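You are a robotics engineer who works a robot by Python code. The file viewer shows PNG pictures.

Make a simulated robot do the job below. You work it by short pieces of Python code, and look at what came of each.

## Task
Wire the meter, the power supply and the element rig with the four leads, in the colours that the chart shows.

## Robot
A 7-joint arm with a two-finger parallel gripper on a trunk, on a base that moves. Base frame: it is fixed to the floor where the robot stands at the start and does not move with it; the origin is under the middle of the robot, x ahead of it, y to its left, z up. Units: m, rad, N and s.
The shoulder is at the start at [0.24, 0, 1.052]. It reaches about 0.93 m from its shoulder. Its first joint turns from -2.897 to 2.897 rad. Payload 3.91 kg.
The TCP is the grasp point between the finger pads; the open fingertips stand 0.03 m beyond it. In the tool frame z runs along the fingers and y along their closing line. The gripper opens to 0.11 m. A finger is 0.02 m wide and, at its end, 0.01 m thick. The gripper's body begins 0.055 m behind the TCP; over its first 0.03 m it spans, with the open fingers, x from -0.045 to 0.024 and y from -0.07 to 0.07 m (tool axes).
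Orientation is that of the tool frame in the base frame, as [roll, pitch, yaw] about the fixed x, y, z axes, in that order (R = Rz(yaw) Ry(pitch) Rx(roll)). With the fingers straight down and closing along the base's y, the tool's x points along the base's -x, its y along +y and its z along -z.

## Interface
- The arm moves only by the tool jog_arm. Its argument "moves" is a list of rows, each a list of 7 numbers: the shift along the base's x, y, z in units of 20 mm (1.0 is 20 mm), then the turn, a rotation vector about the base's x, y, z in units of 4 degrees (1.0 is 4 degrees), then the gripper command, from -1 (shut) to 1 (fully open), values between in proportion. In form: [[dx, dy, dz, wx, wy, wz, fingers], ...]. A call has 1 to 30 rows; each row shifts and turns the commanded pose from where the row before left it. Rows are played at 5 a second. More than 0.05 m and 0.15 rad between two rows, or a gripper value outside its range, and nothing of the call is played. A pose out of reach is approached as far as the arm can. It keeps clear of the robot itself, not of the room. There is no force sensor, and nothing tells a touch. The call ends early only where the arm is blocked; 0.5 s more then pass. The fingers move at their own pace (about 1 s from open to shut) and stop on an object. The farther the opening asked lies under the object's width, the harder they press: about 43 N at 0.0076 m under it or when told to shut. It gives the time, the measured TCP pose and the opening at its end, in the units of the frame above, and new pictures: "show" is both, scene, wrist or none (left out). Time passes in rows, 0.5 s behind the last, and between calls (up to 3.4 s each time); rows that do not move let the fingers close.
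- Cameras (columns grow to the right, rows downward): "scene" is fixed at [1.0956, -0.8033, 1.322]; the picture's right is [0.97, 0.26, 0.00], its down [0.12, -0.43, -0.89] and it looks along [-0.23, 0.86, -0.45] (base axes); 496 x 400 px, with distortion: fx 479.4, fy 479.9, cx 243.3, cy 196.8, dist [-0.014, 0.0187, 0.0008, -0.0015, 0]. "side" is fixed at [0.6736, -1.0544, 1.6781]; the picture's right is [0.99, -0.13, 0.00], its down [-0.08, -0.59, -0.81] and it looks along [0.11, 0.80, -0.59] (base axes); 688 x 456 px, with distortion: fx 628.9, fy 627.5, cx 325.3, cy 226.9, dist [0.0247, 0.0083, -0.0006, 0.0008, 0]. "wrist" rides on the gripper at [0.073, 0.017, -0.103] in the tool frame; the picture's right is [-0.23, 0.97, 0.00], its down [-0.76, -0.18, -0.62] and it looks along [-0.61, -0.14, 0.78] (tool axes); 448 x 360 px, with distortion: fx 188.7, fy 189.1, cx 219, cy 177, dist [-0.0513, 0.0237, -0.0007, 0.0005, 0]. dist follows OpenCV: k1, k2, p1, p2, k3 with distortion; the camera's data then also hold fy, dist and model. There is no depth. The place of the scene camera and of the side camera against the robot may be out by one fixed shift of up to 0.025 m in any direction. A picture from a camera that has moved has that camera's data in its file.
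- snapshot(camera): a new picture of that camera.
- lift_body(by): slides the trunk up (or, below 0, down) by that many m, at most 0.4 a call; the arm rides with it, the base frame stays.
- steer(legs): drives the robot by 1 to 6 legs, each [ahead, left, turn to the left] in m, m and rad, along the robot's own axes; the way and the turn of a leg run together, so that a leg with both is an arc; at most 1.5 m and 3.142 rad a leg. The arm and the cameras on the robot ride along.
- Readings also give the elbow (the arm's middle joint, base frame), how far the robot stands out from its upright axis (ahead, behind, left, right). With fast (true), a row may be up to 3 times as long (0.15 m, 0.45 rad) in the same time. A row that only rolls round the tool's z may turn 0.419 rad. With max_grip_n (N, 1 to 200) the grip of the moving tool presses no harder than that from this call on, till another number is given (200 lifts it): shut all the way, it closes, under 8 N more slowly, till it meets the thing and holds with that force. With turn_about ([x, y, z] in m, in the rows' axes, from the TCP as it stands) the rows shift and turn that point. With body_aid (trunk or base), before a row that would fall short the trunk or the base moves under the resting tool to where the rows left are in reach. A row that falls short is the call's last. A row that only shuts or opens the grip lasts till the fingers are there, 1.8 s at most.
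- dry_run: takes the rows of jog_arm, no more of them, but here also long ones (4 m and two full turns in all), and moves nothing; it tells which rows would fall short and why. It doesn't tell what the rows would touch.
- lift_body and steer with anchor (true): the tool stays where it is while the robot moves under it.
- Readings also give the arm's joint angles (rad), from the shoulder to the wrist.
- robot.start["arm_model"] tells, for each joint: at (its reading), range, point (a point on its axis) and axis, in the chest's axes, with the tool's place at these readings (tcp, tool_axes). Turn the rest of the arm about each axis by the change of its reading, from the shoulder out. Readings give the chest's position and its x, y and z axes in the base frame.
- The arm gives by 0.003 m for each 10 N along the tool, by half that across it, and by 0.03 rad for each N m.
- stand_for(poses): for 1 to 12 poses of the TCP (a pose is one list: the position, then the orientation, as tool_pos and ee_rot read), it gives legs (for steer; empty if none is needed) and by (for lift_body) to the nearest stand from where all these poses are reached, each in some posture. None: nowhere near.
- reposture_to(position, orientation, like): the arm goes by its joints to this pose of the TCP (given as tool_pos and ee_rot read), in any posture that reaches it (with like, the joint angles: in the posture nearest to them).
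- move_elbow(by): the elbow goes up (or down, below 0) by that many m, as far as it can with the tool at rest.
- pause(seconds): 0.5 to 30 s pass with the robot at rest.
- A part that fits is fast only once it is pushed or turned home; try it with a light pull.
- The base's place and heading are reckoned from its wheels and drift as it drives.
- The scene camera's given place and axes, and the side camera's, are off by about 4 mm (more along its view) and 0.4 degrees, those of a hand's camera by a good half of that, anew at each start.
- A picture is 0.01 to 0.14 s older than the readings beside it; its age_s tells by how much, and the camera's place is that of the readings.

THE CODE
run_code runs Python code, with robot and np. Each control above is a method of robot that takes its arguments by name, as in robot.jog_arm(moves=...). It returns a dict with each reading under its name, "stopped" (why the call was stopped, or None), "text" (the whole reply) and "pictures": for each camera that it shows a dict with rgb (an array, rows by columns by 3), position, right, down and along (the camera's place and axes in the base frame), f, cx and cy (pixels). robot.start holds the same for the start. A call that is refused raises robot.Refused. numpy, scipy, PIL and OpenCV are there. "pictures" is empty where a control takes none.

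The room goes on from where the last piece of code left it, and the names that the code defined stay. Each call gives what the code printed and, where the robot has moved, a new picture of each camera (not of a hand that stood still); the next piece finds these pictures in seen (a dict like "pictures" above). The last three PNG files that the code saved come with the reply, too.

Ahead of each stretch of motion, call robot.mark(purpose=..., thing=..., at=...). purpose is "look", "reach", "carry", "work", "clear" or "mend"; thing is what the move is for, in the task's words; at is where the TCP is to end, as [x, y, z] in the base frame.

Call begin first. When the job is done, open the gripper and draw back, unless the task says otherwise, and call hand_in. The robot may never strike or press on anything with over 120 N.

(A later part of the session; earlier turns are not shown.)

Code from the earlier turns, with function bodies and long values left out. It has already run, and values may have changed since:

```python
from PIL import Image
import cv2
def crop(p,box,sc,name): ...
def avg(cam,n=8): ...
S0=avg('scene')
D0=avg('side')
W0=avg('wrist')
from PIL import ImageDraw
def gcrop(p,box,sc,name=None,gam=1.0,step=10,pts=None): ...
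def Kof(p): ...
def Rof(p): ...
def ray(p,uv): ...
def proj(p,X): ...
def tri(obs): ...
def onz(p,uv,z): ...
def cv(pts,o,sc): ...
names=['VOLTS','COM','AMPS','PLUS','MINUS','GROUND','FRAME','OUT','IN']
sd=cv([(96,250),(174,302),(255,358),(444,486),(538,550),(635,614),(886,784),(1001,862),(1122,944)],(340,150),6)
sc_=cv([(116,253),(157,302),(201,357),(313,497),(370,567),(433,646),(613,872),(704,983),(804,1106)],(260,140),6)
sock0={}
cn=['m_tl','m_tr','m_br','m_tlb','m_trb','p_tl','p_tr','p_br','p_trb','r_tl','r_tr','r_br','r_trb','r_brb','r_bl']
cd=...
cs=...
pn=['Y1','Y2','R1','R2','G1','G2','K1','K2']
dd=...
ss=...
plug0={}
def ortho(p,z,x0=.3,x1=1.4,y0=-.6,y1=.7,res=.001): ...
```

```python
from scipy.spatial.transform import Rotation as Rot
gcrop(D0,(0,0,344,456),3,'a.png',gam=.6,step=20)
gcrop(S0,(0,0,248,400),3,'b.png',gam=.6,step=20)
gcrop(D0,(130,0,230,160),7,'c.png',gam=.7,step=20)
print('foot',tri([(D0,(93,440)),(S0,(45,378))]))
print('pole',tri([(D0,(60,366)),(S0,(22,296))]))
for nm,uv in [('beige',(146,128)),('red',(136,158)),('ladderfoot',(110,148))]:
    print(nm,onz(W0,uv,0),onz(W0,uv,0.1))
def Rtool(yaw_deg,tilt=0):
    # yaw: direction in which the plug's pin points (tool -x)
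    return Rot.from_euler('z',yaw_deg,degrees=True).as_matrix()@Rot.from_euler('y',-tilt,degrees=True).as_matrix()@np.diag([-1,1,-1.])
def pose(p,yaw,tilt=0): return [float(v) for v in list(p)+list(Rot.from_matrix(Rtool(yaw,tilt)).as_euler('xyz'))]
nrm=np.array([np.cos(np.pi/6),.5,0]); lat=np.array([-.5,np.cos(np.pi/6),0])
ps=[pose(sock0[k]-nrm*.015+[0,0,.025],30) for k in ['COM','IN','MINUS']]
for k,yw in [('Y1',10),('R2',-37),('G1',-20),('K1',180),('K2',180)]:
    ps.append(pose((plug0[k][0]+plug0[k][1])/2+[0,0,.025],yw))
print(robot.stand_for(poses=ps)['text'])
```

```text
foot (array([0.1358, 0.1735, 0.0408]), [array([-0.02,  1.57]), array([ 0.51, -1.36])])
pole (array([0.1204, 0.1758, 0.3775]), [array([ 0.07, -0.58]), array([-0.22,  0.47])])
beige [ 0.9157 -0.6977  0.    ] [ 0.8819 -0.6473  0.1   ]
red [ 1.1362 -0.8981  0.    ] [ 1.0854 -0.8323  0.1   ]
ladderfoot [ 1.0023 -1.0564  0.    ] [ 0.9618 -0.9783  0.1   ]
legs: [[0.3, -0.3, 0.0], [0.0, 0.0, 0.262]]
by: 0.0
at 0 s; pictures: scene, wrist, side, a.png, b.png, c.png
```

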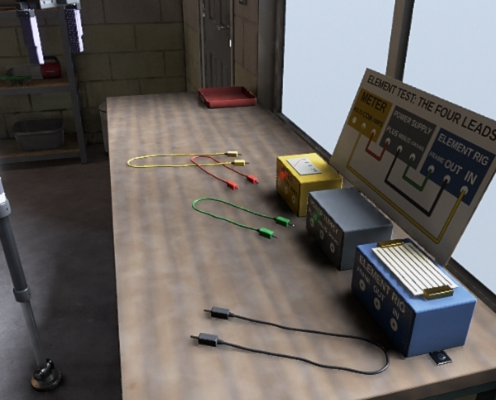

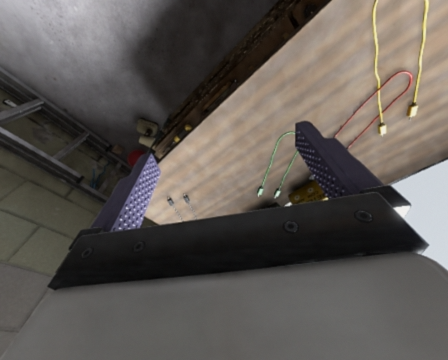

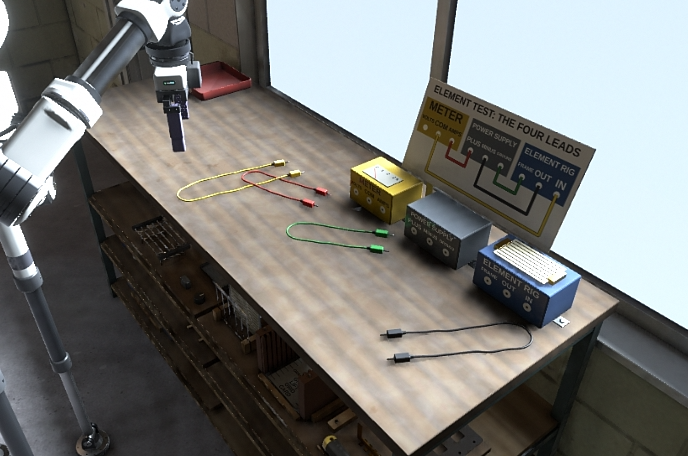

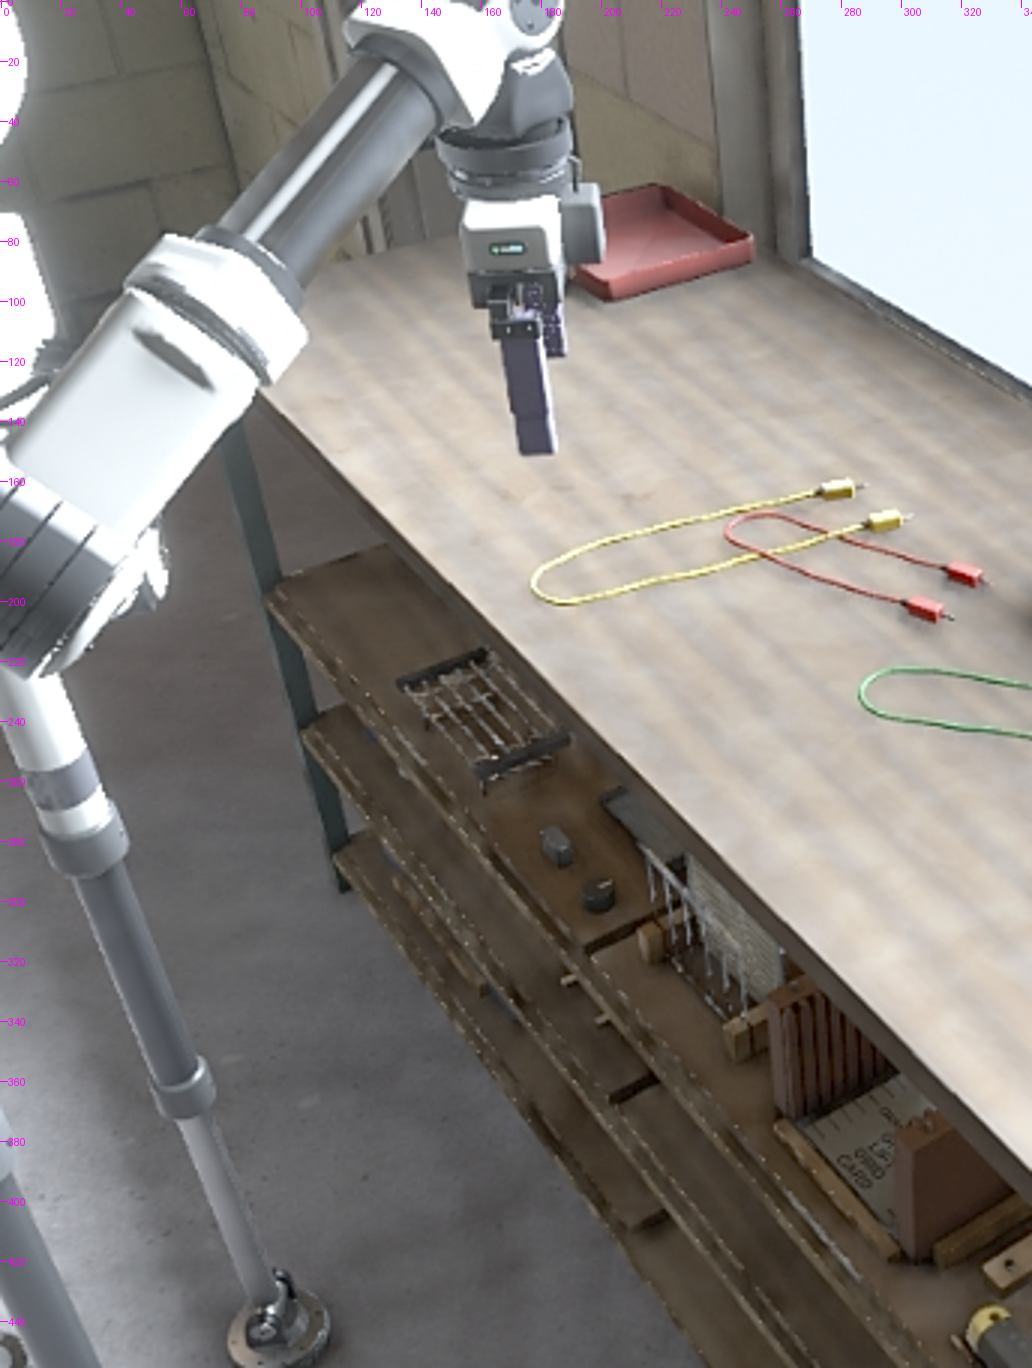

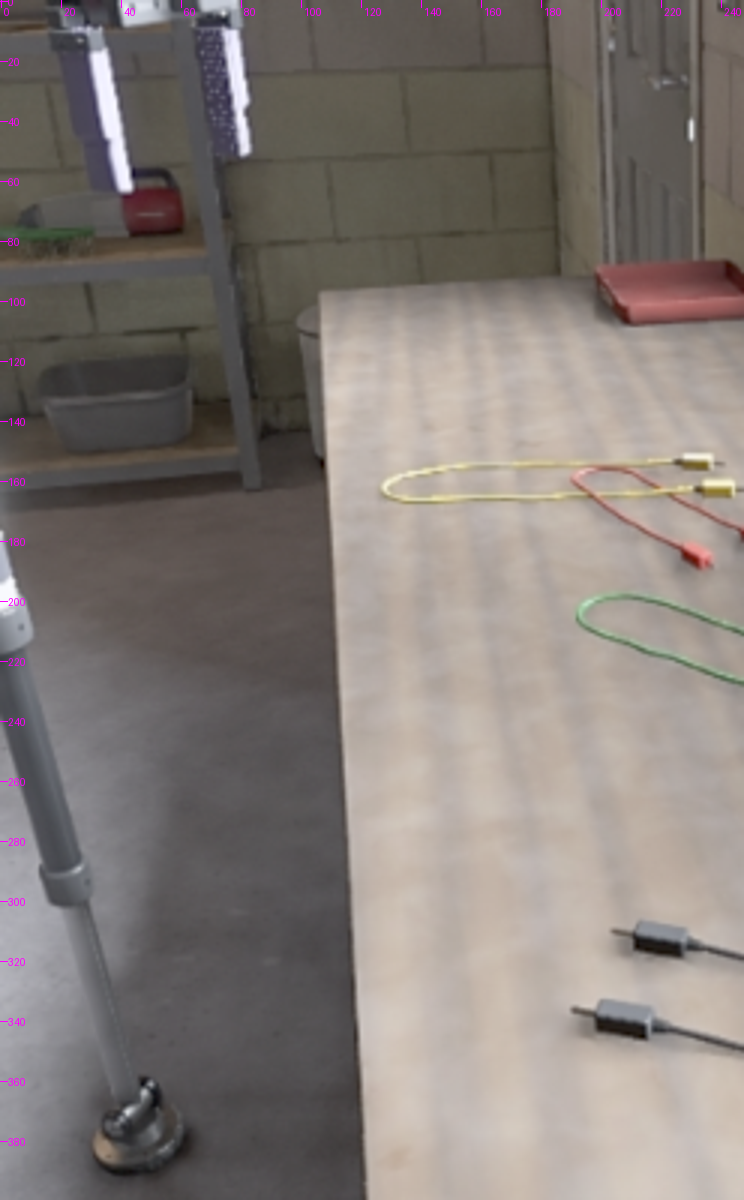

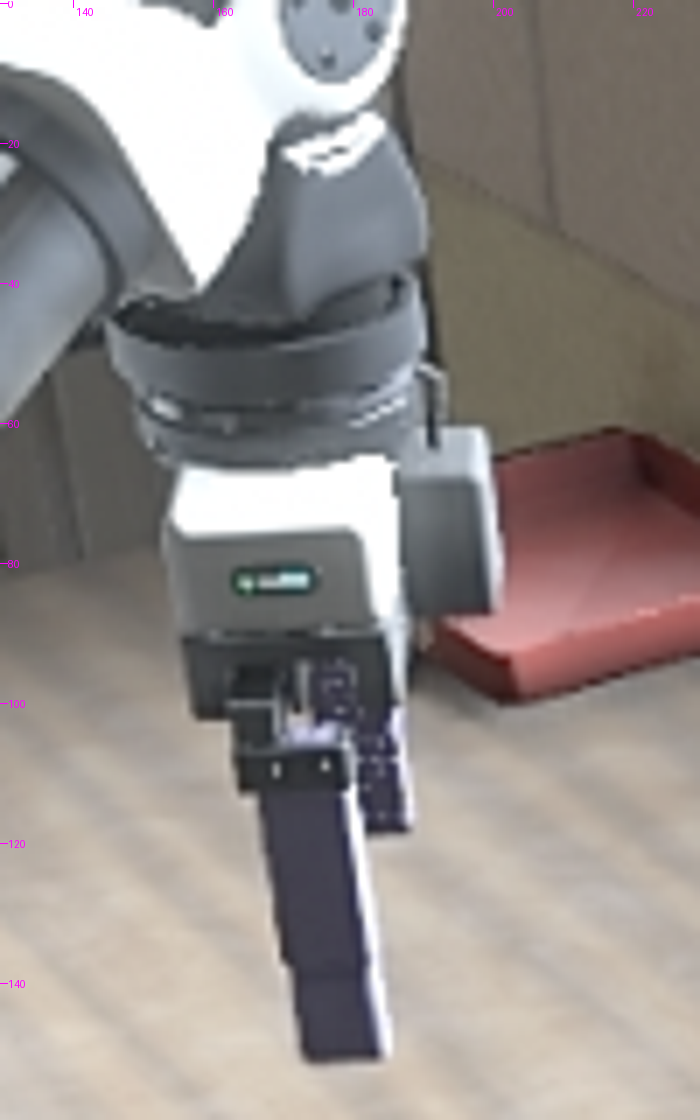

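```python
AM=robot.start['arm_model']; q0=np.array(AM['at']); QR=np.array(AM['range'])
AX=np.array(AM['axis']); AX=AX/np.linalg.norm(AX,axis=1,keepdims=True); PT=np.array(AM['point'])
print(AM['tool_axes'])
def fk(q,full=False):
    R=np.eye(3);t=np.zeros(3);pts=[];axs=[]
    for i in range(7):
        pts.append(R@PT[i]+t);axs.append(R@AX[i])
        Ri=Rot.from_rotvec(AX[i]*(q[i]-q0[i])).as_matrix()
        t=t+R@(PT[i]-Ri@PT[i]);R=R@Ri
    p=R@np.array(AM['tcp'])+t;Rt=R@np.array(AM['tool_axes']).T
    return (p,Rt,np.array(pts),np.array(axs)) if full else (p,Rt)
print(np.linalg.norm(PT[3]-PT[1]),np.linalg.norm(PT[5]-PT[3]))
def swivel(pts):
    s,e,w=pts[1],pts[3],pts[5];a=(w-s)/np.linalg.norm(w-s);up=np.array([0,0,1.])-a*a[2];up/=np.linalg.norm(up);rt=np.cross(a,up)
    return np.degrees(np.arctan2((e-s)@rt,(e-s)@up))
print('swivel',swivel(fk(q0,True)[2]))
def ik(p,R,sw,q):
    q=q.copy()
    for it in range(60):
        pp,RR,pts,axs=fk(q,True)
        e=np.r_[p-pp,Rot.from_matrix(R@RR.T).as_rotvec(),np.radians(sw-swivel(pts))]
        if np.abs(e).max()<1e-4: return q
        J=np.zeros((7,7));J[:3]=np.cross(axs,pp-pts).T;J[3:6]=axs.T
        for i in range(4):
            p2=pts.copy()
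            Ri=Rot.from_rotvec(axs[i]*1e-4).as_matrix()
            for j in (3,5):
                if j>i: p2[j]=pts[i]+Ri@(pts[j]-pts[i])
            J[6,i]=np.radians(swivel(p2)-swivel(pts))/1e-4
        dq=np.linalg.solve(J.T@J+1e-5*np.eye(7),J.T@e); q+=dq*min(1,.4/np.abs(dq).max())
    return None
yaw0={'Y1':10,'Y2':14,'R1':-37,'R2':-37,'G1':-20,'G2':-20,'K1':180,'K2':180}
tg=[(k,(plug0[k][0]+plug0[k][1])/2+[0,0,.025],yaw0[k]) for k in pn]+[(k,sock0[k]-nrm*.015+[0,0,.025],30) for k in ['COM','PLUS','MINUS','GROUND','FRAME','IN']]
def table(nn,ll,hd,sws,dz=0):
    B=nn*nrm+ll*lat;Rb=Rot.from_euler('z',hd,degrees=True).as_matrix();C=B+Rb@np.array([.1413,0,1.0529+dz])
    for k,p,yw in tg:
        s=k.ljust(7)
        for sw in sws:
            q=ik(Rb.T@(p-C),Rb.T@Rtool(yw),sw,np.array([sw/60,1.2,-sw/60,1.2,-sw/90,1.2,-2.5]))
            if q is not None: q[6]=(q[6]+np.pi)%(2*np.pi)-np.pi
            s+=' | '+('none' if q is None else ' '.join('%5.2f'%v for v in q))
        print(s)
table(.1,-.42,30,[30,70]);print();table(.1,-.58,40,[30,70])
```

```text
[[-1.0, 0.0, 0.0], [0.0, 1.0, 0.0], [0.0, 0.0, -1.0]]
0.3617066905657124 0.3616654393220342
swivel 90.49867075876271
Y1      | -0.32  2.10 -2.52  1.22 -0.61  1.07 -1.80 | -0.08  1.78 -1.85  1.22 -1.27  1.39 -1.56
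Y2      | -0.16  2.18 -2.49  1.40 -0.64  0.99 -1.90 |  0.11  1.81 -1.83  1.40 -1.29  1.36 -1.63
R1      |  0.10  2.26 -2.43  1.62 -0.69  0.91 -1.10 |  0.39  1.83 -1.80  1.62 -1.31  1.33 -0.80
R2      |  0.21  2.36 -2.36  1.86 -0.75  0.82 -0.99 |  0.51  1.86 -1.77  1.86 -1.34  1.30 -0.68
G1      |  0.58  2.32 -2.39  1.77 -0.73  0.85 -1.75 |  0.88  1.85 -1.78  1.77 -1.33  1.31 -1.44
G2      |  0.74  2.38 -2.33  1.94 -0.78  0.79 -1.75 |  1.04  1.87 -1.76  1.94 -1.35  1.29 -1.43
K1      |  1.42  2.45 -2.25  2.15 -0.87  0.72  0.59 |  1.71  1.88 -1.73  2.15 -1.39  1.27  0.90
K2      |  1.53  2.43 -2.27  2.11 -0.85  0.72  0.44 |  1.83  1.88 -1.74  2.11 -1.39  1.27  0.75
COM     |  0.36  2.31 -2.40  1.65 -0.67  0.94 -2.51 |  0.65  1.87 -1.77  1.65 -1.28  1.36 -2.20
PLUS    |  0.65  2.32 -2.40  1.66 -0.67  0.93 -2.79 |  0.94  1.87 -1.77  1.66 -1.29  1.36 -2.48
MINUS   |  0.73  2.31 -2.40  1.63 -0.66  0.94 -2.89 |  1.01  1.87 -1.77  1.63 -1.28  1.36 -2.58
GROUND  |  0.79  2.29 -2.42  1.58 -0.65  0.96 -2.99 |  1.07  1.86 -1.78  1.58 -1.28  1.37 -2.69
FRAME   |  0.88  2.20 -2.47  1.38 -0.62  1.04  3.04 |  1.14  1.83 -1.81  1.38 -1.26  1.39 -2.97
IN      |  0.91  2.09 -2.53  1.11 -0.58  1.15  2.83 |  1.14  1.79 -1.85  1.11 -1.25  1.43  3.06

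Y1      | -0.47  1.82 -2.60  0.55 -0.54  1.35 -1.87 | -0.35  1.68 -1.90  0.55 -1.23  1.49 -1.75
Y2      | -0.28  2.00 -2.56  0.97 -0.57  1.17 -1.89 | -0.08  1.74 -1.88  0.97 -1.25  1.42 -1.69
R1      | -0.01  2.16 -2.50  1.35 -0.63  1.01 -1.02 |  0.25  1.80 -1.84  1.35 -1.29  1.37 -0.75
R2      |  0.07  2.27 -2.43  1.63 -0.69  0.91 -0.90 |  0.36  1.83 -1.80  1.63 -1.31  1.33 -0.60
G1      |  0.50  2.30 -2.41  1.72 -0.71  0.87 -1.55 |  0.80  1.84 -1.79  1.72 -1.32  1.32 -1.24
G2      |  0.65  2.37 -2.34  1.92 -0.77  0.80 -1.51 |  0.95  1.86 -1.76  1.92 -1.35  1.30 -1.19
K1      |  1.44  2.50 -2.15  2.33 -0.95  0.66  0.98 |  1.71  1.90 -1.70  2.33 -1.41  1.26  1.27
K2      |  1.61  2.50 -2.15  2.34 -0.96  0.65  0.83 |  1.88  1.90 -1.70  2.34 -1.42  1.25  1.11
COM     |  0.27  2.26 -2.44  1.50 -0.64  0.99 -2.36 |  0.54  1.85 -1.79  1.50 -1.27  1.38 -2.07
PLUS    |  0.60  2.31 -2.40  1.65 -0.67  0.93 -2.57 |  0.89  1.87 -1.77  1.65 -1.29  1.36 -2.26
MINUS   |  0.70  2.32 -2.39  1.67 -0.67  0.93 -2.66 |  0.99  1.87 -1.76  1.67 -1.28  1.36 -2.35
GROUND  |  0.79  2.32 -2.39  1.66 -0.67  0.93 -2.75 |  1.07  1.87 -1.76  1.66 -1.28  1.36 -2.44
FRAME   |  0.94  2.28 -2.42  1.57 -0.65  0.97 -2.98 |  1.22  1.86 -1.78  1.57 -1.28  1.37 -2.68
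IN      |  1.03  2.22 -2.47  1.41 -0.62  1.02  3.09 |  1.30  1.84 -1.81  1.41 -1.27  1.39 -2.91
at 0 s; pictures: none, as the robot has not moved
```

```python
B=.10*nrm-.60*lat
sq=np.array([B+a*nrm+b*lat for a in np.linspace(-.34,.34,9) for b in (-.37,.34)]+[B+a*nrm+b*lat for b in np.linspace(-.37,.34,9) for a in (-.34,.34)])
sq=sq[(sq-W0['position'])@W0['along']>.4]
gcrop(W0,(0,0,448,250),3,'a.png',step=20,pts=proj(W0,sq),gam=.7)
# plugs & sockets seen by the wrist camera against the fixed cameras
for nm,uv,X in [('Y1',(412.3,110),(plug0['Y1'][0]*.45+plug0['Y1'][1]*.55)),('Y2',(382,129),(plug0['Y2'][0]*.45+plug0['Y2'][1]*.55)),('G2',(260,190.7),(plug0['G2'][0]*.45+plug0['G2'][1]*.55)),('K2',(169.7,200.3),(plug0['K2'][0]*.45+plug0['K2'][1]*.55)),('COM',(310,189.5),sock0['COM']),('AMPS',(296.5,197),sock0['AMPS'])]:
    print(nm,onz(W0,uv,X[2])-X)
for uv in [(330,0),(250,74),(165,158)]:
    X=onz(W0,uv,.825);print('edge',X@nrm,X@lat)
# fingertip centres
print(tri([(D0,(178.4,150.5)),(S0,(37,62.5))])[0],'expected',np.array([.5513,-.0645-.06,1.162]))
def table2(nn,ll,hd,sws,tl):
    B=nn*nrm+ll*lat;Rb=Rot.from_euler('z',hd,degrees=True).as_matrix();C=B+Rb@np.array([.1413,0,1.0529])
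    for k,p,yw in tg:
        s=k.ljust(7);R=Rtool(yw,tl);p=p-[0,0,.025]-R[:,2]*.024
        for sw in sws:
            q=ik(Rb.T@(p-C),Rb.T@R,sw,np.array([sw/60,1.8,-1.8,1.2,-sw/70,1.2,-2.5]))
            if q is not None: q[6]=(q[6]+np.pi)%(2*np.pi)-np.pi
            s+=' | '+('none' if q is None else ' '.join('%5.2f'%v for v in q))
        print(s)
print(Rtool(0,15)[:,2])
table2(.1,-.6,30,[60,85],15)
```

```text
Y1 [-0.0054 -0.0024  0.    ]
Y2 [-0.0027 -0.0037  0.    ]
G2 [-0.0001 -0.0082  0.    ]
K2 [-0.0044 -0.0165  0.    ]
COM [-0.0038 -0.0084  0.    ]
AMPS [-0.0037 -0.0076  0.    ]
edge 0.4997980288692282 -0.0986292373984754
edge 0.49699444473803067 -0.28203487000901156
edge 0.5030947590649577 -0.602107206411811
[ 0.554  -0.1084  1.164 ] expected [ 0.5513 -0.1245  1.162 ]
[ 0.2588  0.     -0.9659]
Y1      | none | none
Y2      | -0.47  1.79 -2.05  0.88 -1.36  1.35 -1.56 | -0.42  1.61 -1.65  0.88 -1.75  1.54 -1.56
R1      | -0.27  1.83 -2.03  1.07 -1.29  1.51 -0.72 | -0.21  1.62 -1.65  1.07 -1.66  1.73 -0.70
R2      | -0.16  1.90 -1.99  1.38 -1.29  1.47 -0.54 | -0.09  1.63 -1.64  1.38 -1.63  1.75 -0.51
G1      |  0.37  1.96 -1.93  1.74 -1.45  1.32 -0.97 |  0.44  1.64 -1.63  1.74 -1.73  1.65 -0.97
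G2      |  0.51  2.00 -1.88  1.96 -1.48  1.30 -0.88 |  0.57  1.64 -1.62  1.96 -1.73  1.66 -0.89
K1      |  1.31  2.03 -1.83  2.22 -1.05  1.18  1.20 |  1.37  1.65 -1.62  2.22 -1.28  1.54  1.36
K2      |  1.47  2.03 -1.83  2.25 -1.08  1.21  1.08 |  1.54  1.64 -1.62  2.25 -1.30  1.57  1.23
COM     |  0.25  1.98 -1.91  1.64 -1.43  1.16 -1.79 |  0.31  1.67 -1.60  1.64 -1.73  1.48 -1.80
PLUS    |  0.64  2.01 -1.86  1.86 -1.46  1.08 -1.95 |  0.70  1.67 -1.58  1.86 -1.72  1.43 -1.96
MINUS   |  0.76  2.02 -1.85  1.90 -1.45  1.06 -2.04 |  0.82  1.67 -1.58  1.90 -1.71  1.41 -2.04
GROUND  |  0.87  2.02 -1.85  1.91 -1.44  1.03 -2.13 |  0.92  1.67 -1.58  1.91 -1.70  1.39 -2.13
FRAME   |  1.08  2.02 -1.86  1.87 -1.39  0.99 -2.40 |  1.14  1.67 -1.58  1.87 -1.66  1.34 -2.38
IN      |  1.21  2.00 -1.88  1.77 -1.31  0.97 -2.66 |  1.27  1.67 -1.59  1.77 -1.61  1.30 -2.62
at 0 s; pictures: a.png
```

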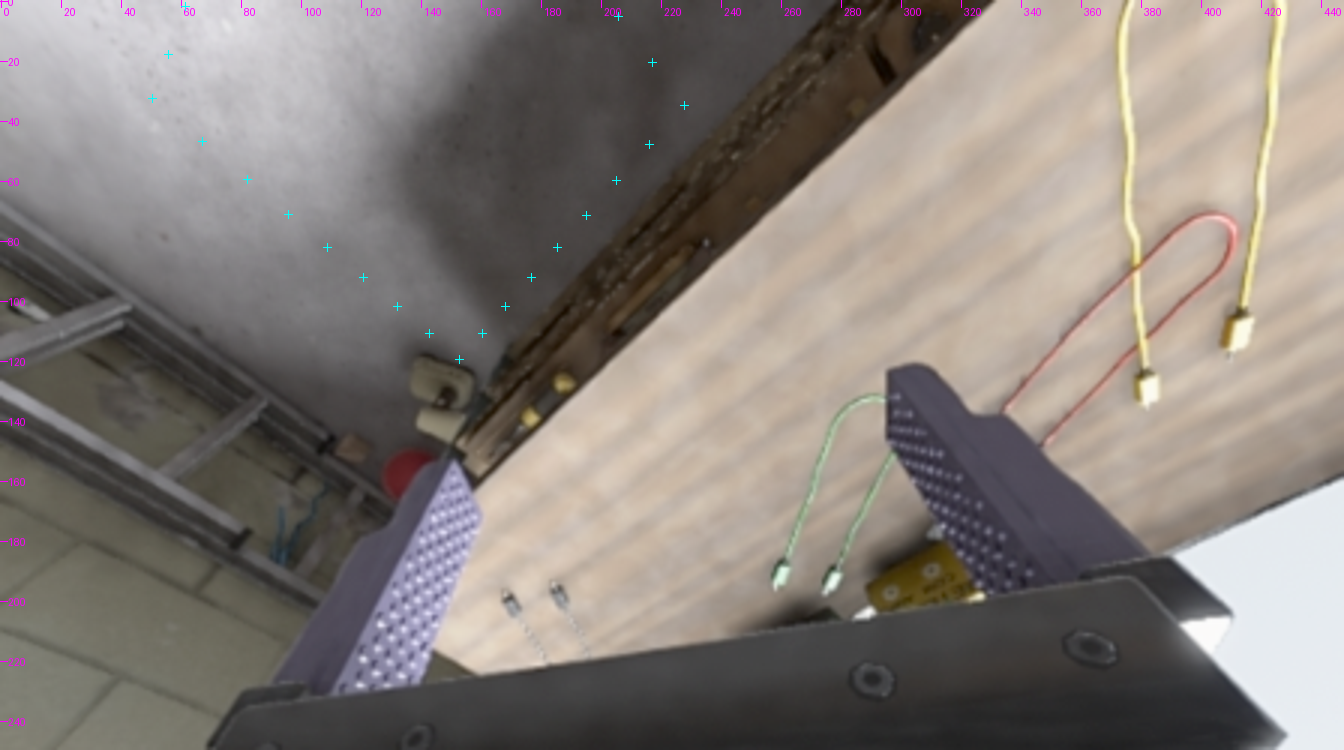

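```python
table2(.1,-.545,30,[70],18)
B=.10*nrm-.545*lat; th=np.pi/6
V=np.array([[np.sin(th)/th,-(1-np.cos(th))/th],[(1-np.cos(th))/th,np.sin(th)/th]])
ab=np.linalg.solve(V,B[:2]); print(B,ab)
robot.mark(purpose='reach',thing='green lead',at=[float(v) for v in B+.5513*nrm-.0645*lat+[0,0,1.192]])
r=robot.steer(legs=[[float(ab[0]),float(ab[1]),th]]); print(r['text'])
```

```text
Y1      | -0.50  1.71 -1.89  0.82 -1.56  1.46 -1.47
Y2      | -0.25  1.76 -1.87  1.19 -1.60  1.41 -1.42
R1      | -0.10  1.77 -1.86  1.26 -1.48  1.61 -0.65
R2      |  0.01  1.81 -1.83  1.54 -1.47  1.60 -0.48
G1      |  0.54  1.84 -1.79  1.84 -1.63  1.46 -0.98
G2      |  0.68  1.86 -1.77  2.04 -1.65  1.46 -0.91
K1      |  1.43  1.87 -1.76  2.12 -1.12  1.40  1.09
K2      |  1.57  1.86 -1.76  2.13 -1.14  1.43  0.97
COM     |  0.44  1.87 -1.76  1.78 -1.63  1.25 -1.77
PLUS    |  0.82  1.88 -1.74  1.94 -1.63  1.17 -1.99
MINUS   |  0.94  1.89 -1.73  1.95 -1.61  1.14 -2.09
GROUND  |  1.04  1.89 -1.73  1.95 -1.59  1.11 -2.20
FRAME   |  1.23  1.87 -1.75  1.86 -1.52  1.06 -2.49
IN      |  1.32  1.86 -1.77  1.72 -1.43  1.04 -2.76
[ 0.3591 -0.422   0.    ] [ 0.2404 -0.5063]
time: 4.5
tool_pos: [0.8823, -0.2213, 1.1925]
ee_rot: [3.141, 0.0, -2.645]
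grip_width: 0.1101
joint angles: [1.325, 2.0, -0.841, 1.923, -0.846, 2.011, -2.208]
elbow: [0.812, -0.5299, 1.2251]
trunk travel left (down, up): [-0.567, 0.115]
robot x, y, heading: [0.3665, -0.4308, 0.495]
stands out: [0.603, 0.34, 0.34, 0.373]
chest position: [0.491, -0.3617, 1.0517]
chest axes: [[0.8793, 0.4763, 0.0002], [-0.4763, 0.8793, -0.0003], [-0.0003, 0.0002, 1.0]]
at 4 s; pictures: scene, wrist, side
```

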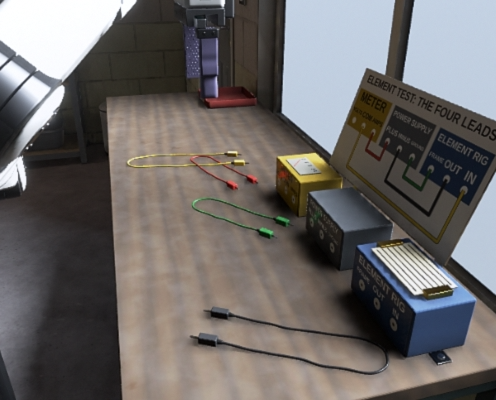

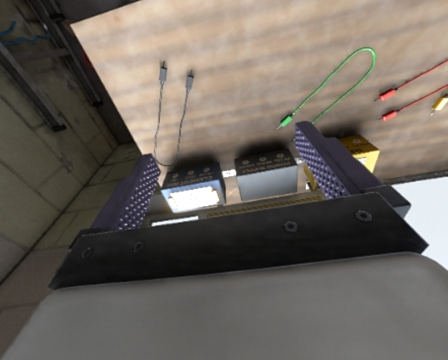

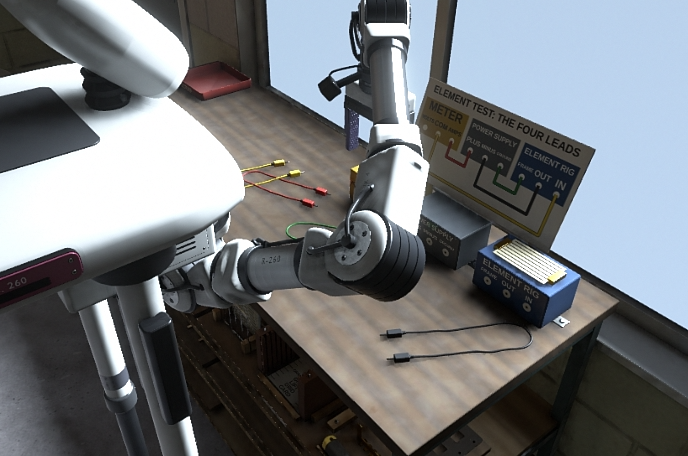

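```python
def grab(n=6,cams=('wrist','scene','side')):
    o={}
    for c in cams:
        ims=[]
        for i in range(n):
            r=robot.snapshot(camera=c); p=r['pictures'][c]; ims.append(p['rgb'].astype(float))
        p=dict(p); p['fl']=np.mean(ims,0); p['rgb']=p['fl'].round().astype(np.uint8); o[c]=p
    o['r']=r
    return o
g1=grab()
print({k:v for k,v in g1['r'].items() if k not in('pictures','text')})
print({k:v for k,v in g1['wrist'].items() if k not in('rgb','fl')})
print(r['tool_pos'],r['ee_rot'])
gcrop(g1['wrist'],(140,40,448,220),5,'a.png',gam=.7)
gcrop(g1['scene'],(165,0,255,115),9,'b.png',gam=.6)
gcrop(g1['side'],(305,40,405,160),9,'c.png',gam=.6)
```

```text
{'stopped': None, 'taken': ''}
{'position': array([ 0.8102, -0.2393,  1.2948]), 'right': array([-0.2638,  0.9646, -0.0009]), 'down': array([0.7535, 0.2067, 0.6243]), 'along': array([ 0.6023,  0.164 , -0.7812]), 'f': 188.7, 'cx': 219.0, 'cy': 177.0, 'fy': 189.1, 'dist': array([-0.0513,  0.0237, -0.0007,  0.0005,  0.    ]), 'model': 'radial', 'age_s': 0.047}
[0.8823, -0.2213, 1.1925] [3.141, 0.0, -2.645]
at 4 s; pictures: a.png, b.png, c.png
```

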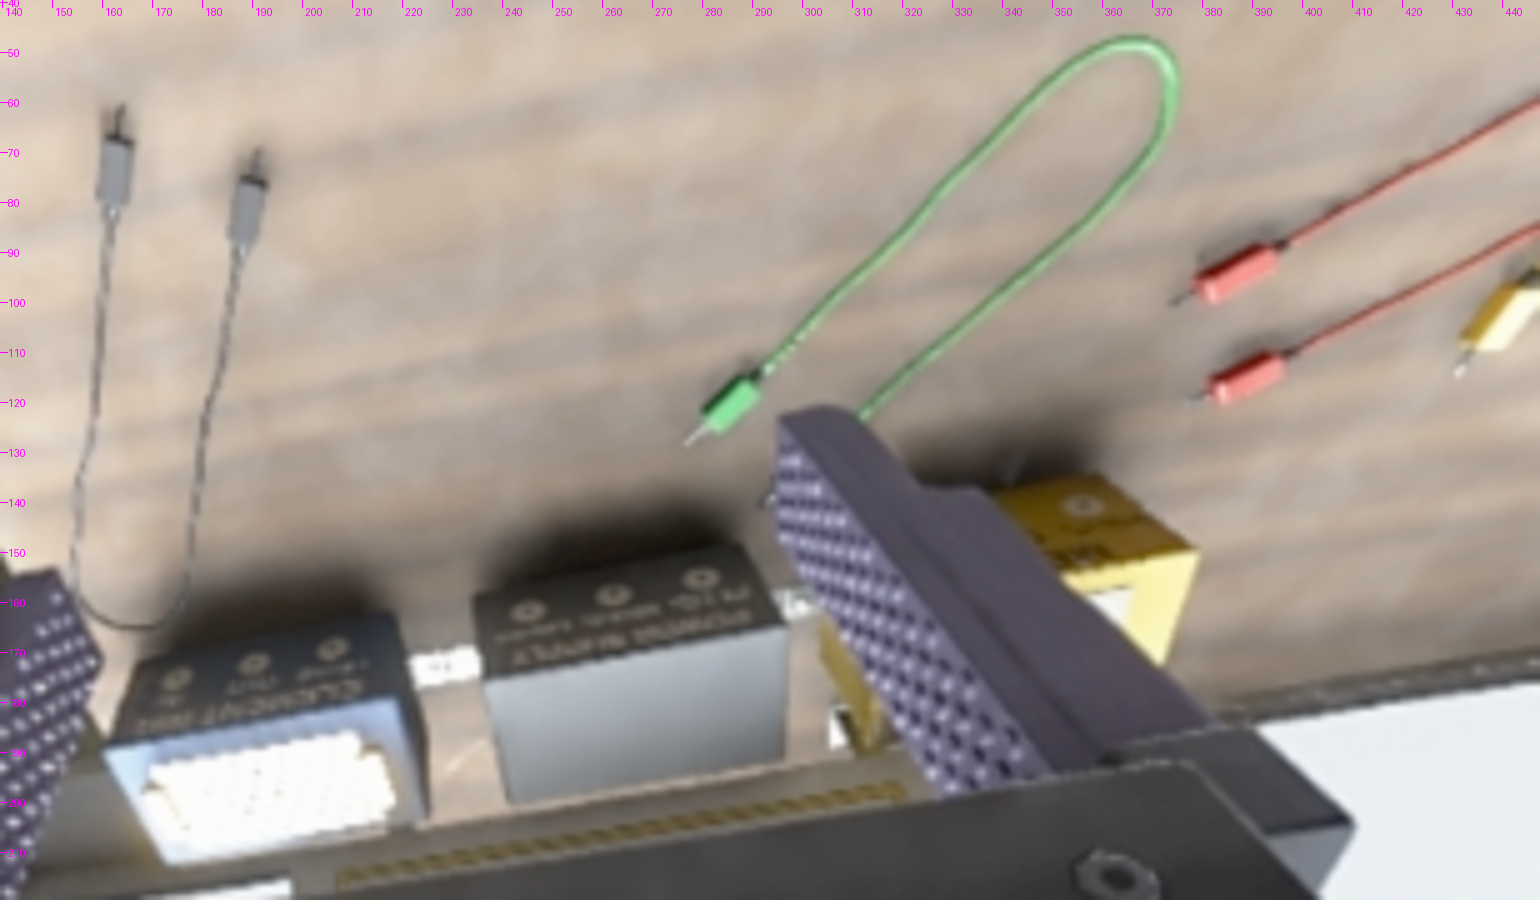

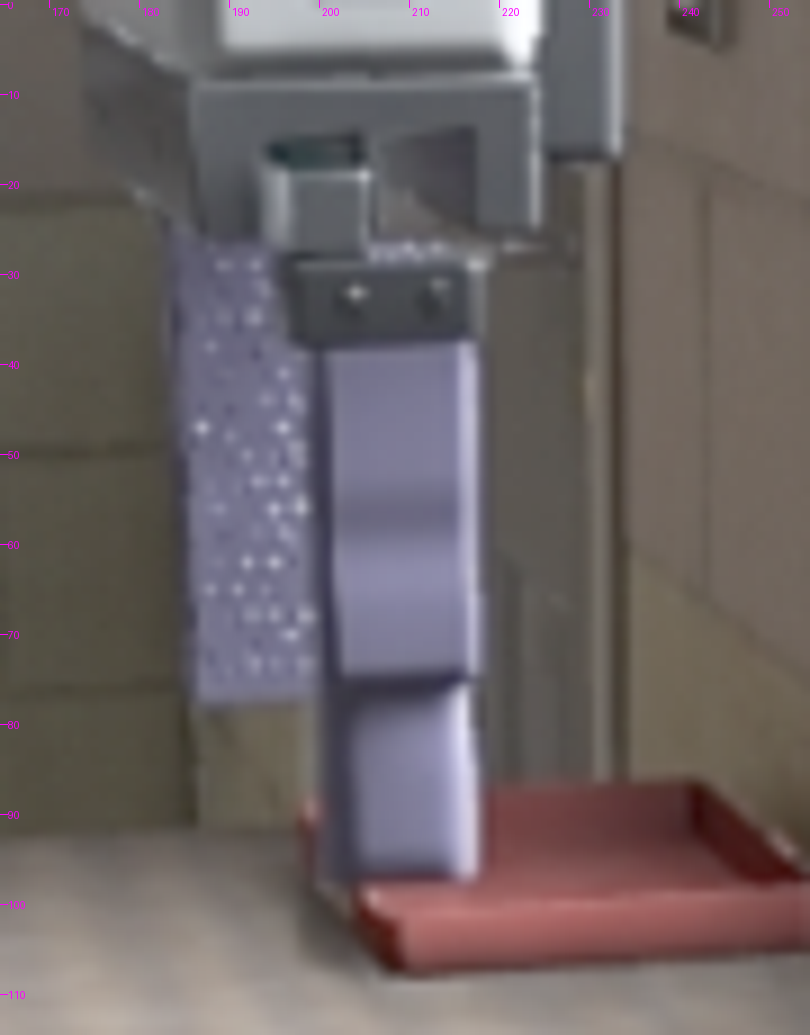

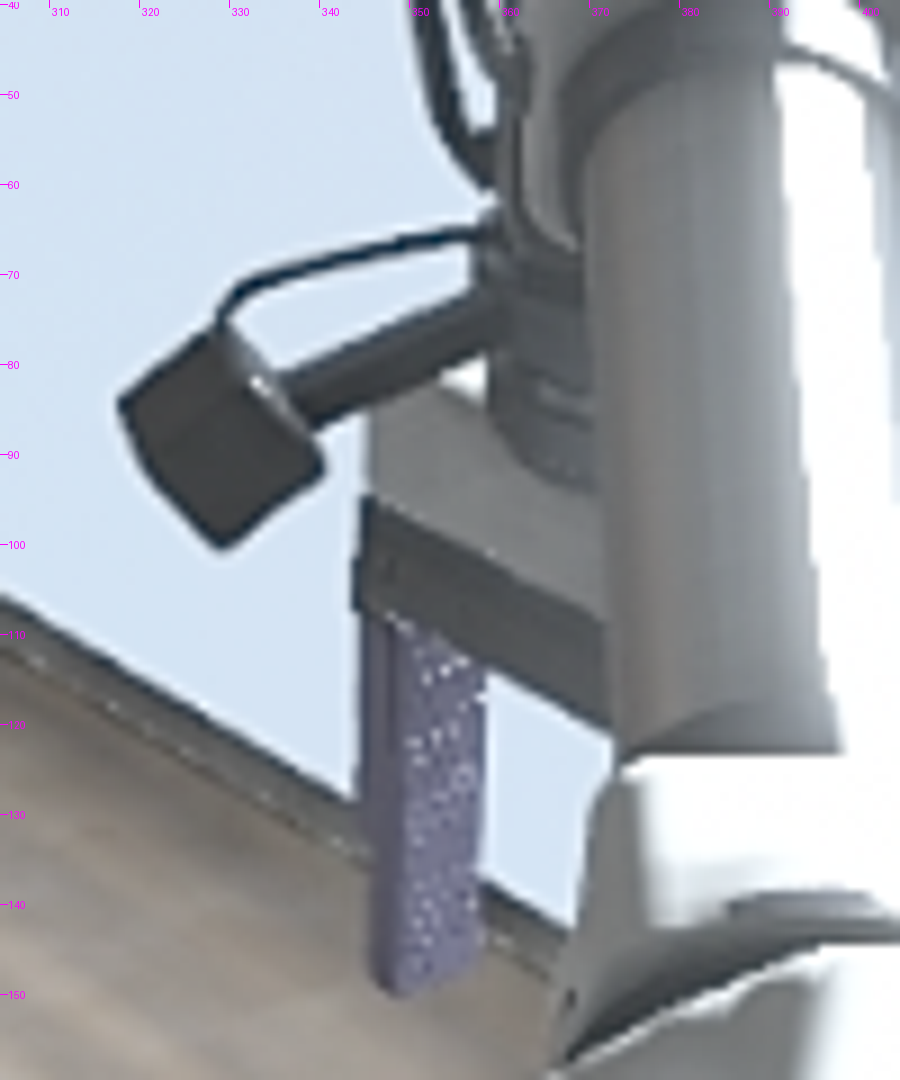

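```python
from scipy.optimize import least_squares
from scipy.ndimage import gaussian_filter
from scipy.special import erf
print(seen['wrist']['position'],g1['wrist']['position'],robot.snapshot(camera='wrist')['pictures']['wrist']['position'])
def ringfit(p,X,uv0,nr=nrm,ro=.0092,ri=.0026,rmax=.0125,free=False,mask=None):
    # fit the socket ring's centre in the picture; X only gives the local plane
    lt=np.array([-nr[1],nr[0],0]);c=proj(p,X)
    A=np.c_[proj(p,X+lt*.001)-c,proj(p,X+[0,0,.001])-c]/.001;Ai=np.linalg.inv(A)
    uv0=np.array(uv0,float);g=p['fl'].mean(2) if 'fl' in p else p['rgb'].mean(2)
    for rep in range(2):
        h=int(np.abs(A).sum(1).max()*rmax)+4;u0,v0=int(round(uv0[0])),int(round(uv0[1]))
        ss=5;o=(np.arange((2*h+1)*ss)+.5)/ss-h-.5
        U,V=np.meshgrid(u0+o,v0+o);Up,Vp=np.meshgrid(u0+np.arange(-h,h+1),v0+np.arange(-h,h+1))
        I=g[np.clip(Vp,0,g.shape[0]-1),np.clip(Up,0,g.shape[1]-1)]
        q=np.stack([Up-uv0[0],Vp-uv0[1]],-1)@Ai.T;m=np.linalg.norm(q,axis=-1)<rmax
        if mask is not None: m&=mask(Up,Vp)
        w=np.linalg.norm(Ai,2)/ss
        def res(x):
            r_=np.linalg.norm(np.stack([U-x[0],V-x[1]],-1)@Ai.T,axis=-1)
            a,b=(x[3]*1e-3,x[4]*1e-3) if free else (ro,ri)
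            L=[gaussian_filter(.5-.5*erf((r_-k)/w),abs(x[2])*ss)[ss//2::ss,ss//2::ss][m] for k in (a,b)]
            M=np.c_[L[0],L[1],np.ones(m.sum()),q[m]*100]
            return M@np.linalg.lstsq(M,I[m],rcond=None)[0]-I[m]
        s=least_squares(res,list(uv0)+[.7]+([ro*1e3,ri*1e3] if free else []),diff_step=None,x_scale=1.0)
        uv0=s.x[:2]
    return (s.x,np.sqrt(np.mean(s.fun**2))) 
for n,a,b in zip(names,sd,sc_):
    print(n,ringfit(D0,sock0[n],a,free=True),ringfit(S0,sock0[n],b,free=True))
```

```text
[ 0.8102 -0.2393  1.2948] [ 0.8102 -0.2393  1.2948] [ 0.8102 -0.2393  1.2948]
VOLTS (array([355.5565, 191.3401,   0.4073,   8.9707,   1.9361]), np.float64(1.8399722793482323)) (array([278.8536, 181.2262,   0.4282,   9.3044,   2.5783]), np.float64(1.4155901969336155))
COM (array([368.5259, 200.0517,   0.3649,   8.9813,   2.7032]), np.float64(1.9856169870320823)) (array([285.6223, 189.6855,   0.6422,   9.0815,   0.3744]), np.float64(0.8870529249301327))
AMPS (array([382.0574, 209.2163,   0.38  ,   9.1137,   2.5708]), np.float64(2.8377802261012275)) (array([293.0667, 199.0175,   0.4183,   9.2771,   2.6078]), np.float64(0.9344305560471157))
PLUS (array([413.4986, 230.3789,   0.2871,   9.0297,   3.1773]), np.float64(3.94189211876305)) (array([311.339 , 222.0119,   0.7042,   9.2403,   3.0563]), np.float64(2.6894517363602803))
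MINUS (array([429.0553, 240.9867,   0.2731,   9.059 ,   2.7145]), np.float64(3.4412277121976746)) (array([321.0763, 234.0625,   0.4797,   9.23  ,   2.7367]), np.float64(2.0128103379069207))
GROUND (array([445.2524, 251.9554,   0.341 ,   8.8828,   2.8774]), np.float64(3.865286054799222)) (array([331.7985, 247.2541,   0.4595,   9.1286,   2.6541]), np.float64(1.8226311774783404))
FRAME (array([487.1161, 280.1708,   0.2846,   9.2368,   2.5039]), np.float64(3.333089878124033)) (array([361.7156, 284.5586,   0.4467,   9.1289,   3.0226]), np.float64(2.309690636520861))
OUT (array([506.2422, 293.0924,   0.4062,   9.0052,   2.7912]), np.float64(2.8082672513158338)) (array([376.5956, 303.2103,   0.5123,   9.2242,   2.8761]), np.float64(2.303746370874147))
IN (array([526.4606, 306.6991,   0.3062,   9.1663,   2.8332]), np.float64(3.675697357352839)) (array([393.3382, 324.048 ,   0.489 ,   9.2031,   2.6472]), np.float64(2.0431294756530463))
at 4 s; pictures: none, as the robot has not moved
```

```python
OBS=[]   # (view name, point name, uv, sigma)
VIEWS={'side':D0,'scene':S0,'w1':g1['wrist']}
for n,a,b in zip(names,sd,sc_):
    OBS.append(('side',n,ringfit(D0,sock0[n],a,ro=.0091,ri=.0027)[0][:2],.08))
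    OBS.append(('scene',n,ringfit(S0,sock0[n],b,ro=.0091,ri=.0027)[0][:2],.08 if n not in('VOLTS','COM','PLUS') else .2))
for n,a,b in zip(cn,cd,cs):
    OBS+= [('side',n,a,.5),('scene',n,b,.5)]
PTS=dict(sock0)
for n,a,b in zip(cn,cd,cs): PTS[n]=tri([(D0,a),(S0,b)])[0]
for k in pn:
    if k[0]!='K': a=cv(dd[k],(165,145),6); b=cv(ss[k],(115,135),8)
    elif k=='K1': a=cv([(120,201),(329,180)],(365,310),8); b=cv([(164,107),(380,145)],(180,295),7)
    else: a=cv([(174,394),(388,376)],(365,310),8); b=cv([(71,291),(305,333)],(180,295),7)
    PTS[k+'t']=plug0[k][0]; OBS+=[('side',k+'t',a[0],.4),('scene',k+'t',b[0],.4)]
w=g1['wrist']
for n,uv in {'VOLTS':(1082,505),'PLUS':(701,578),'MINUS':(614,595),'GROUND':(528,611),'FRAME':(331,648),'OUT':(254,663),'IN':(176,679)}.items():
    f=ringfit(w,sock0[n],cv(uv,(140,40),5),ro=.0091,ri=.0027); print(n,f,cv(uv,(140,40),5))
    OBS.append(('w1',n,f[0][:2],.12))
for n,uv in {'K2t':(121,104),'K1t':(258,149),'G2t':(685,445),'R2t':(1173,303),'R1t':(1188,404),'Y2t':(1456,376),'m_tl':(1199,550),'p_tl':(787,627),'p_tr':(481,679),'p_trb':(510,803),'r_tl':(404,699),'r_tr':(103,747),'r_trb':(168,867),'p_br':(473,595),'r_br':(137,662),'r_bl':(393,611)}.items():
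    OBS.append(('w1',n,cv(uv,(140,40),5),.5))
def tool_of(r): return np.array(r['tool_pos']),Rot.from_euler('xyz',r['ee_rot']).as_matrix()
p1,R1_=tool_of(r)
# finger tips seen by the fixed cameras (known points on the tool)
KNOWN=[('scene',p1+R1_@[-.01,-.0645,.03],cv((478,878),(165,0),9),1.0),('scene',p1+R1_@[.01,-.055,.03],cv((318,880),(165,0),9),1.0),
       ('scene',p1+R1_@[.01,.055,.03],cv((196,704),(165,0),9),1.0),
       ('side',p1+R1_@[.01,.055,.03],cv((402,1002),(305,40),9),1.0),('side',p1+R1_@[-.01,.055,.03],cv((480,962),(305,40),9),1.0)]
def mod(p,x,local=None):
    # x: shift, rotation vector in the camera's own axes
    R=Rof(p); q=dict(p); q['position']=p['position']+R.T@x[:3]
    R2=(R.T@Rot.from_rotvec(x[3:]).as_matrix()).T; q['right'],q['down'],q['along']=R2; return q
def rigid(p,g):
    Rz=Rot.from_euler('z',g[3]).as_matrix(); q=dict(p); c=np.array([1,0,0.])
    q['position']=Rz@(p['position']-c)+c+g[:3]
    for k in('right','down','along'): q[k]=Rz@p[k]
    return q
def fproj(p,X):
    Xc=(np.atleast_2d(X)-p['position'])@np.array([p['right'],p['down'],p['along']]).T
    x=Xc[:,0]/Xc[:,2];y=Xc[:,1]/Xc[:,2];r2=x*x+y*y;k1,k2,a,b,k3=p['dist'];f=1+k1*r2+k2*r2*r2
    return np.c_[p['f']*(x*f+2*a*x*y+b*(r2+2*x*x))+p['cx'],p['fy']*(y*f+a*(r2+2*y*y)+2*b*x*y)+p['cy']]
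CAL={}
def BA(verbose=True,spos=.0005,srot=.0015):
    pk=[k for k in PTS if any(o[1]==k for o in OBS)]; wv=[v for v in VIEWS if v[0]=='w']
    def unpack(x):
        g=x[:4];cs_={'side':mod(rigid(D0,g),x[4:10]),'scene':mod(rigid(S0,g),x[10:16])};he=x[16:22]
        for i,v in enumerate(wv): cs_[v]=mod(mod(VIEWS[v],he),x[22+6*i:28+6*i])
        o=22+6*len(wv);P=dict(zip(pk,x[o:].reshape(-1,3)));return cs_,P,o
    by={v:[o for o in OBS if o[0]==v] for v in VIEWS}
    def res(x):
        cs_,P,o=unpack(x);e=[x[:4]/[.04,.04,.015,.05],x[4:10]/np.r_[.003,.003,.006,[.005]*3],x[10:16]/np.r_[.003,.003,.006,[.005]*3],x[16:22]/np.r_[.002,.002,.003,[.003]*3]]
        e.append((x[22:o].reshape(-1,6)/np.r_[[spos]*3,[srot]*3]).ravel())
        for v,L in by.items():
            if L: e.append(((fproj(cs_[v],np.array([P[a[1]] for a in L]))-np.array([a[2] for a in L]))/np.array([a[3] for a in L])[:,None]).ravel())
        for v,X,uv,s in KNOWN: e.append((fproj(cs_[v],X)[0]-uv)/s)
        Z=np.array([P[n][2] for n in names]);e.append((Z-Z.mean())/.0003)
        for b in range(3): e.append((P[names[3*b]]+P[names[3*b+2]]-2*P[names[3*b+1]])/.0001); e.append([(Z[3*b]-Z[3*b+2])/.0002])
        Z=np.array([P[k+'t'][2] for k in pn]);e.append((Z-Z.mean())/.0007)
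        return np.concatenate(e)
    x0=np.r_[np.zeros(22+6*len(wv)),np.concatenate([PTS[k] for k in pk])]
    s=least_squares(res,x0,x_scale=.001,loss='soft_l1',f_scale=2)
    cs_,P,o=unpack(s.x);PTS.update(P);CAL.update(cams=cs_,he=s.x[16:22],x=s.x)
    C=np.linalg.inv(s.jac.T@s.jac);sg=np.sqrt(np.diag(C))
    if verbose:
        print('cost',s.cost,'n',len(s.fun)-len(x0));print('g',s.x[:4]);print('side',s.x[4:10]);print('scene',s.x[10:16]);print('he',s.x[16:22],sg[16:22])
        for i,v in enumerate(wv): print(v,s.x[22+6*i:28+6*i])
        for n in names+[k+'t' for k in pn]: print(n,P[n],sg[o+3*pk.index(n):][:3])
        for v,n,uv,sg_ in OBS:
            d=fproj(cs_[v],P[n])[0]-uv
            if np.abs(d).max()>2.5*sg_: print('  out',v,n,d)
        for v,X,uv,s_ in KNOWN: print('  known',v,fproj(cs_[v],X)[0]-uv)
BA()
for n in cn: print(n,PTS[n])
```

```text
VOLTS (array([356.2325, 140.6532,   0.5912]), np.float64(1.6460696401646073)) [355.9 140.5]
PLUS (array([279.8285, 155.1336,   0.596 ]), np.float64(1.2269258351543237)) [279.7 155.1]
MINUS (array([262.294 , 158.5519,   0.612 ]), np.float64(3.6624954313586118)) [262.3 158.5]
GROUND (array([245.1245, 161.7973,   0.5064]), np.float64(1.5570605456908146)) [245.1 161.7]
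FRAME (array([206.0046, 169.3225,   0.6438]), np.float64(3.2525917254620333)) [205.7 169.1]
OUT (array([190.3182, 172.2054,   0.4751]), np.float64(1.3357937227352348)) [190.3 172.1]
IN (array([174.978 , 175.2101,   0.6911]), np.float64(2.5958567991447166)) [174.7 175.3]
cost 26.161813533495696 n 117
g [ 0.0161 -0.0376 -0.0014 -0.0249]
side [ 0.0007 -0.0012 -0.0003  0.0019 -0.0006 -0.0026]
scene [-0.0009  0.0012  0.0001  0.0007  0.003  -0.0004]
he [-0.0009 -0.0012  0.0012  0.0012 -0.0004  0.0001] [0.0017 0.0015 0.0017 0.0025 0.0025 0.0027]
w1 [-0.0001 -0.0001  0.      0.0003 -0.0001  0.    ]
VOLTS [0.9361 0.1692 0.8514] [0.0018 0.0046 0.0031]
COM [0.9591 0.1271 0.8515] [0.0018 0.0042 0.0031]
AMPS [0.982  0.0849 0.8515] [0.0018 0.0038 0.0031]
PLUS [ 1.0317 -0.007   0.8516] [0.002  0.0031 0.0031]
MINUS [ 1.0547 -0.0494  0.8516] [0.0021 0.0028 0.0031]
GROUND [ 1.0776 -0.0917  0.8516] [0.0022 0.0025 0.0031]
FRAME [ 1.1322 -0.1919  0.8514] [0.0026 0.0021 0.0031]
OUT [ 1.155  -0.2341  0.8514] [0.0027 0.0021 0.0032]
IN [ 1.1779 -0.2763  0.8514] [0.0029 0.0021 0.0032]
Y1t [0.7957 0.379  0.8267] [0.0026 0.0071 0.0034]
Y2t [0.8306 0.3226 0.8265] [0.0023 0.0064 0.0034]
R1t [0.8793 0.2044 0.8263] [0.002  0.0052 0.0034]
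R2t [0.8402 0.1578 0.8266] [0.0019 0.0048 0.0034]
G1t [0.9941 0.0164 0.8266] [0.0019 0.0037 0.0034]
G2t [ 0.9696 -0.0392  0.8268] [0.0017 0.0031 0.0034]
K1t [ 0.8935 -0.2817  0.8266] [0.0012 0.002  0.0033]
K2t [ 0.8921 -0.3416  0.8265] [0.0013 0.0021 0.0033]
  known scene [-0.5387  0.5238]
  known scene [ 0.1467 -0.5538]
  known scene [-0.0049  0.1007]
  known side [-0.061  -0.2025]
  known side [0.5017 0.7142]
m_tl [0.9261 0.1923 0.9031]
m_tr [0.9973 0.0632 0.9013]
m_br [0.9972 0.0647 0.8206]
m_tlb [1.0106 0.2381 0.9049]
m_trb [1.0805 0.1088 0.9015]
p_tl [1.0199 0.0201 0.9032]
p_tr [ 1.0952 -0.1176  0.901 ]
p_br [ 1.0956 -0.1164  0.8215]
p_trb [ 1.1778 -0.0714  0.9017]
r_tl [ 1.1189 -0.154   0.8999]
r_tr [ 1.1976 -0.3072  0.9019]
r_br [ 1.1985 -0.3056  0.8212]
r_trb [ 1.2817 -0.2612  0.9025]
r_brb [ 1.2809 -0.2608  0.8214]
r_bl [ 1.1178 -0.1594  0.8189]
at 4 s; pictures: none, as the robot has not moved
```

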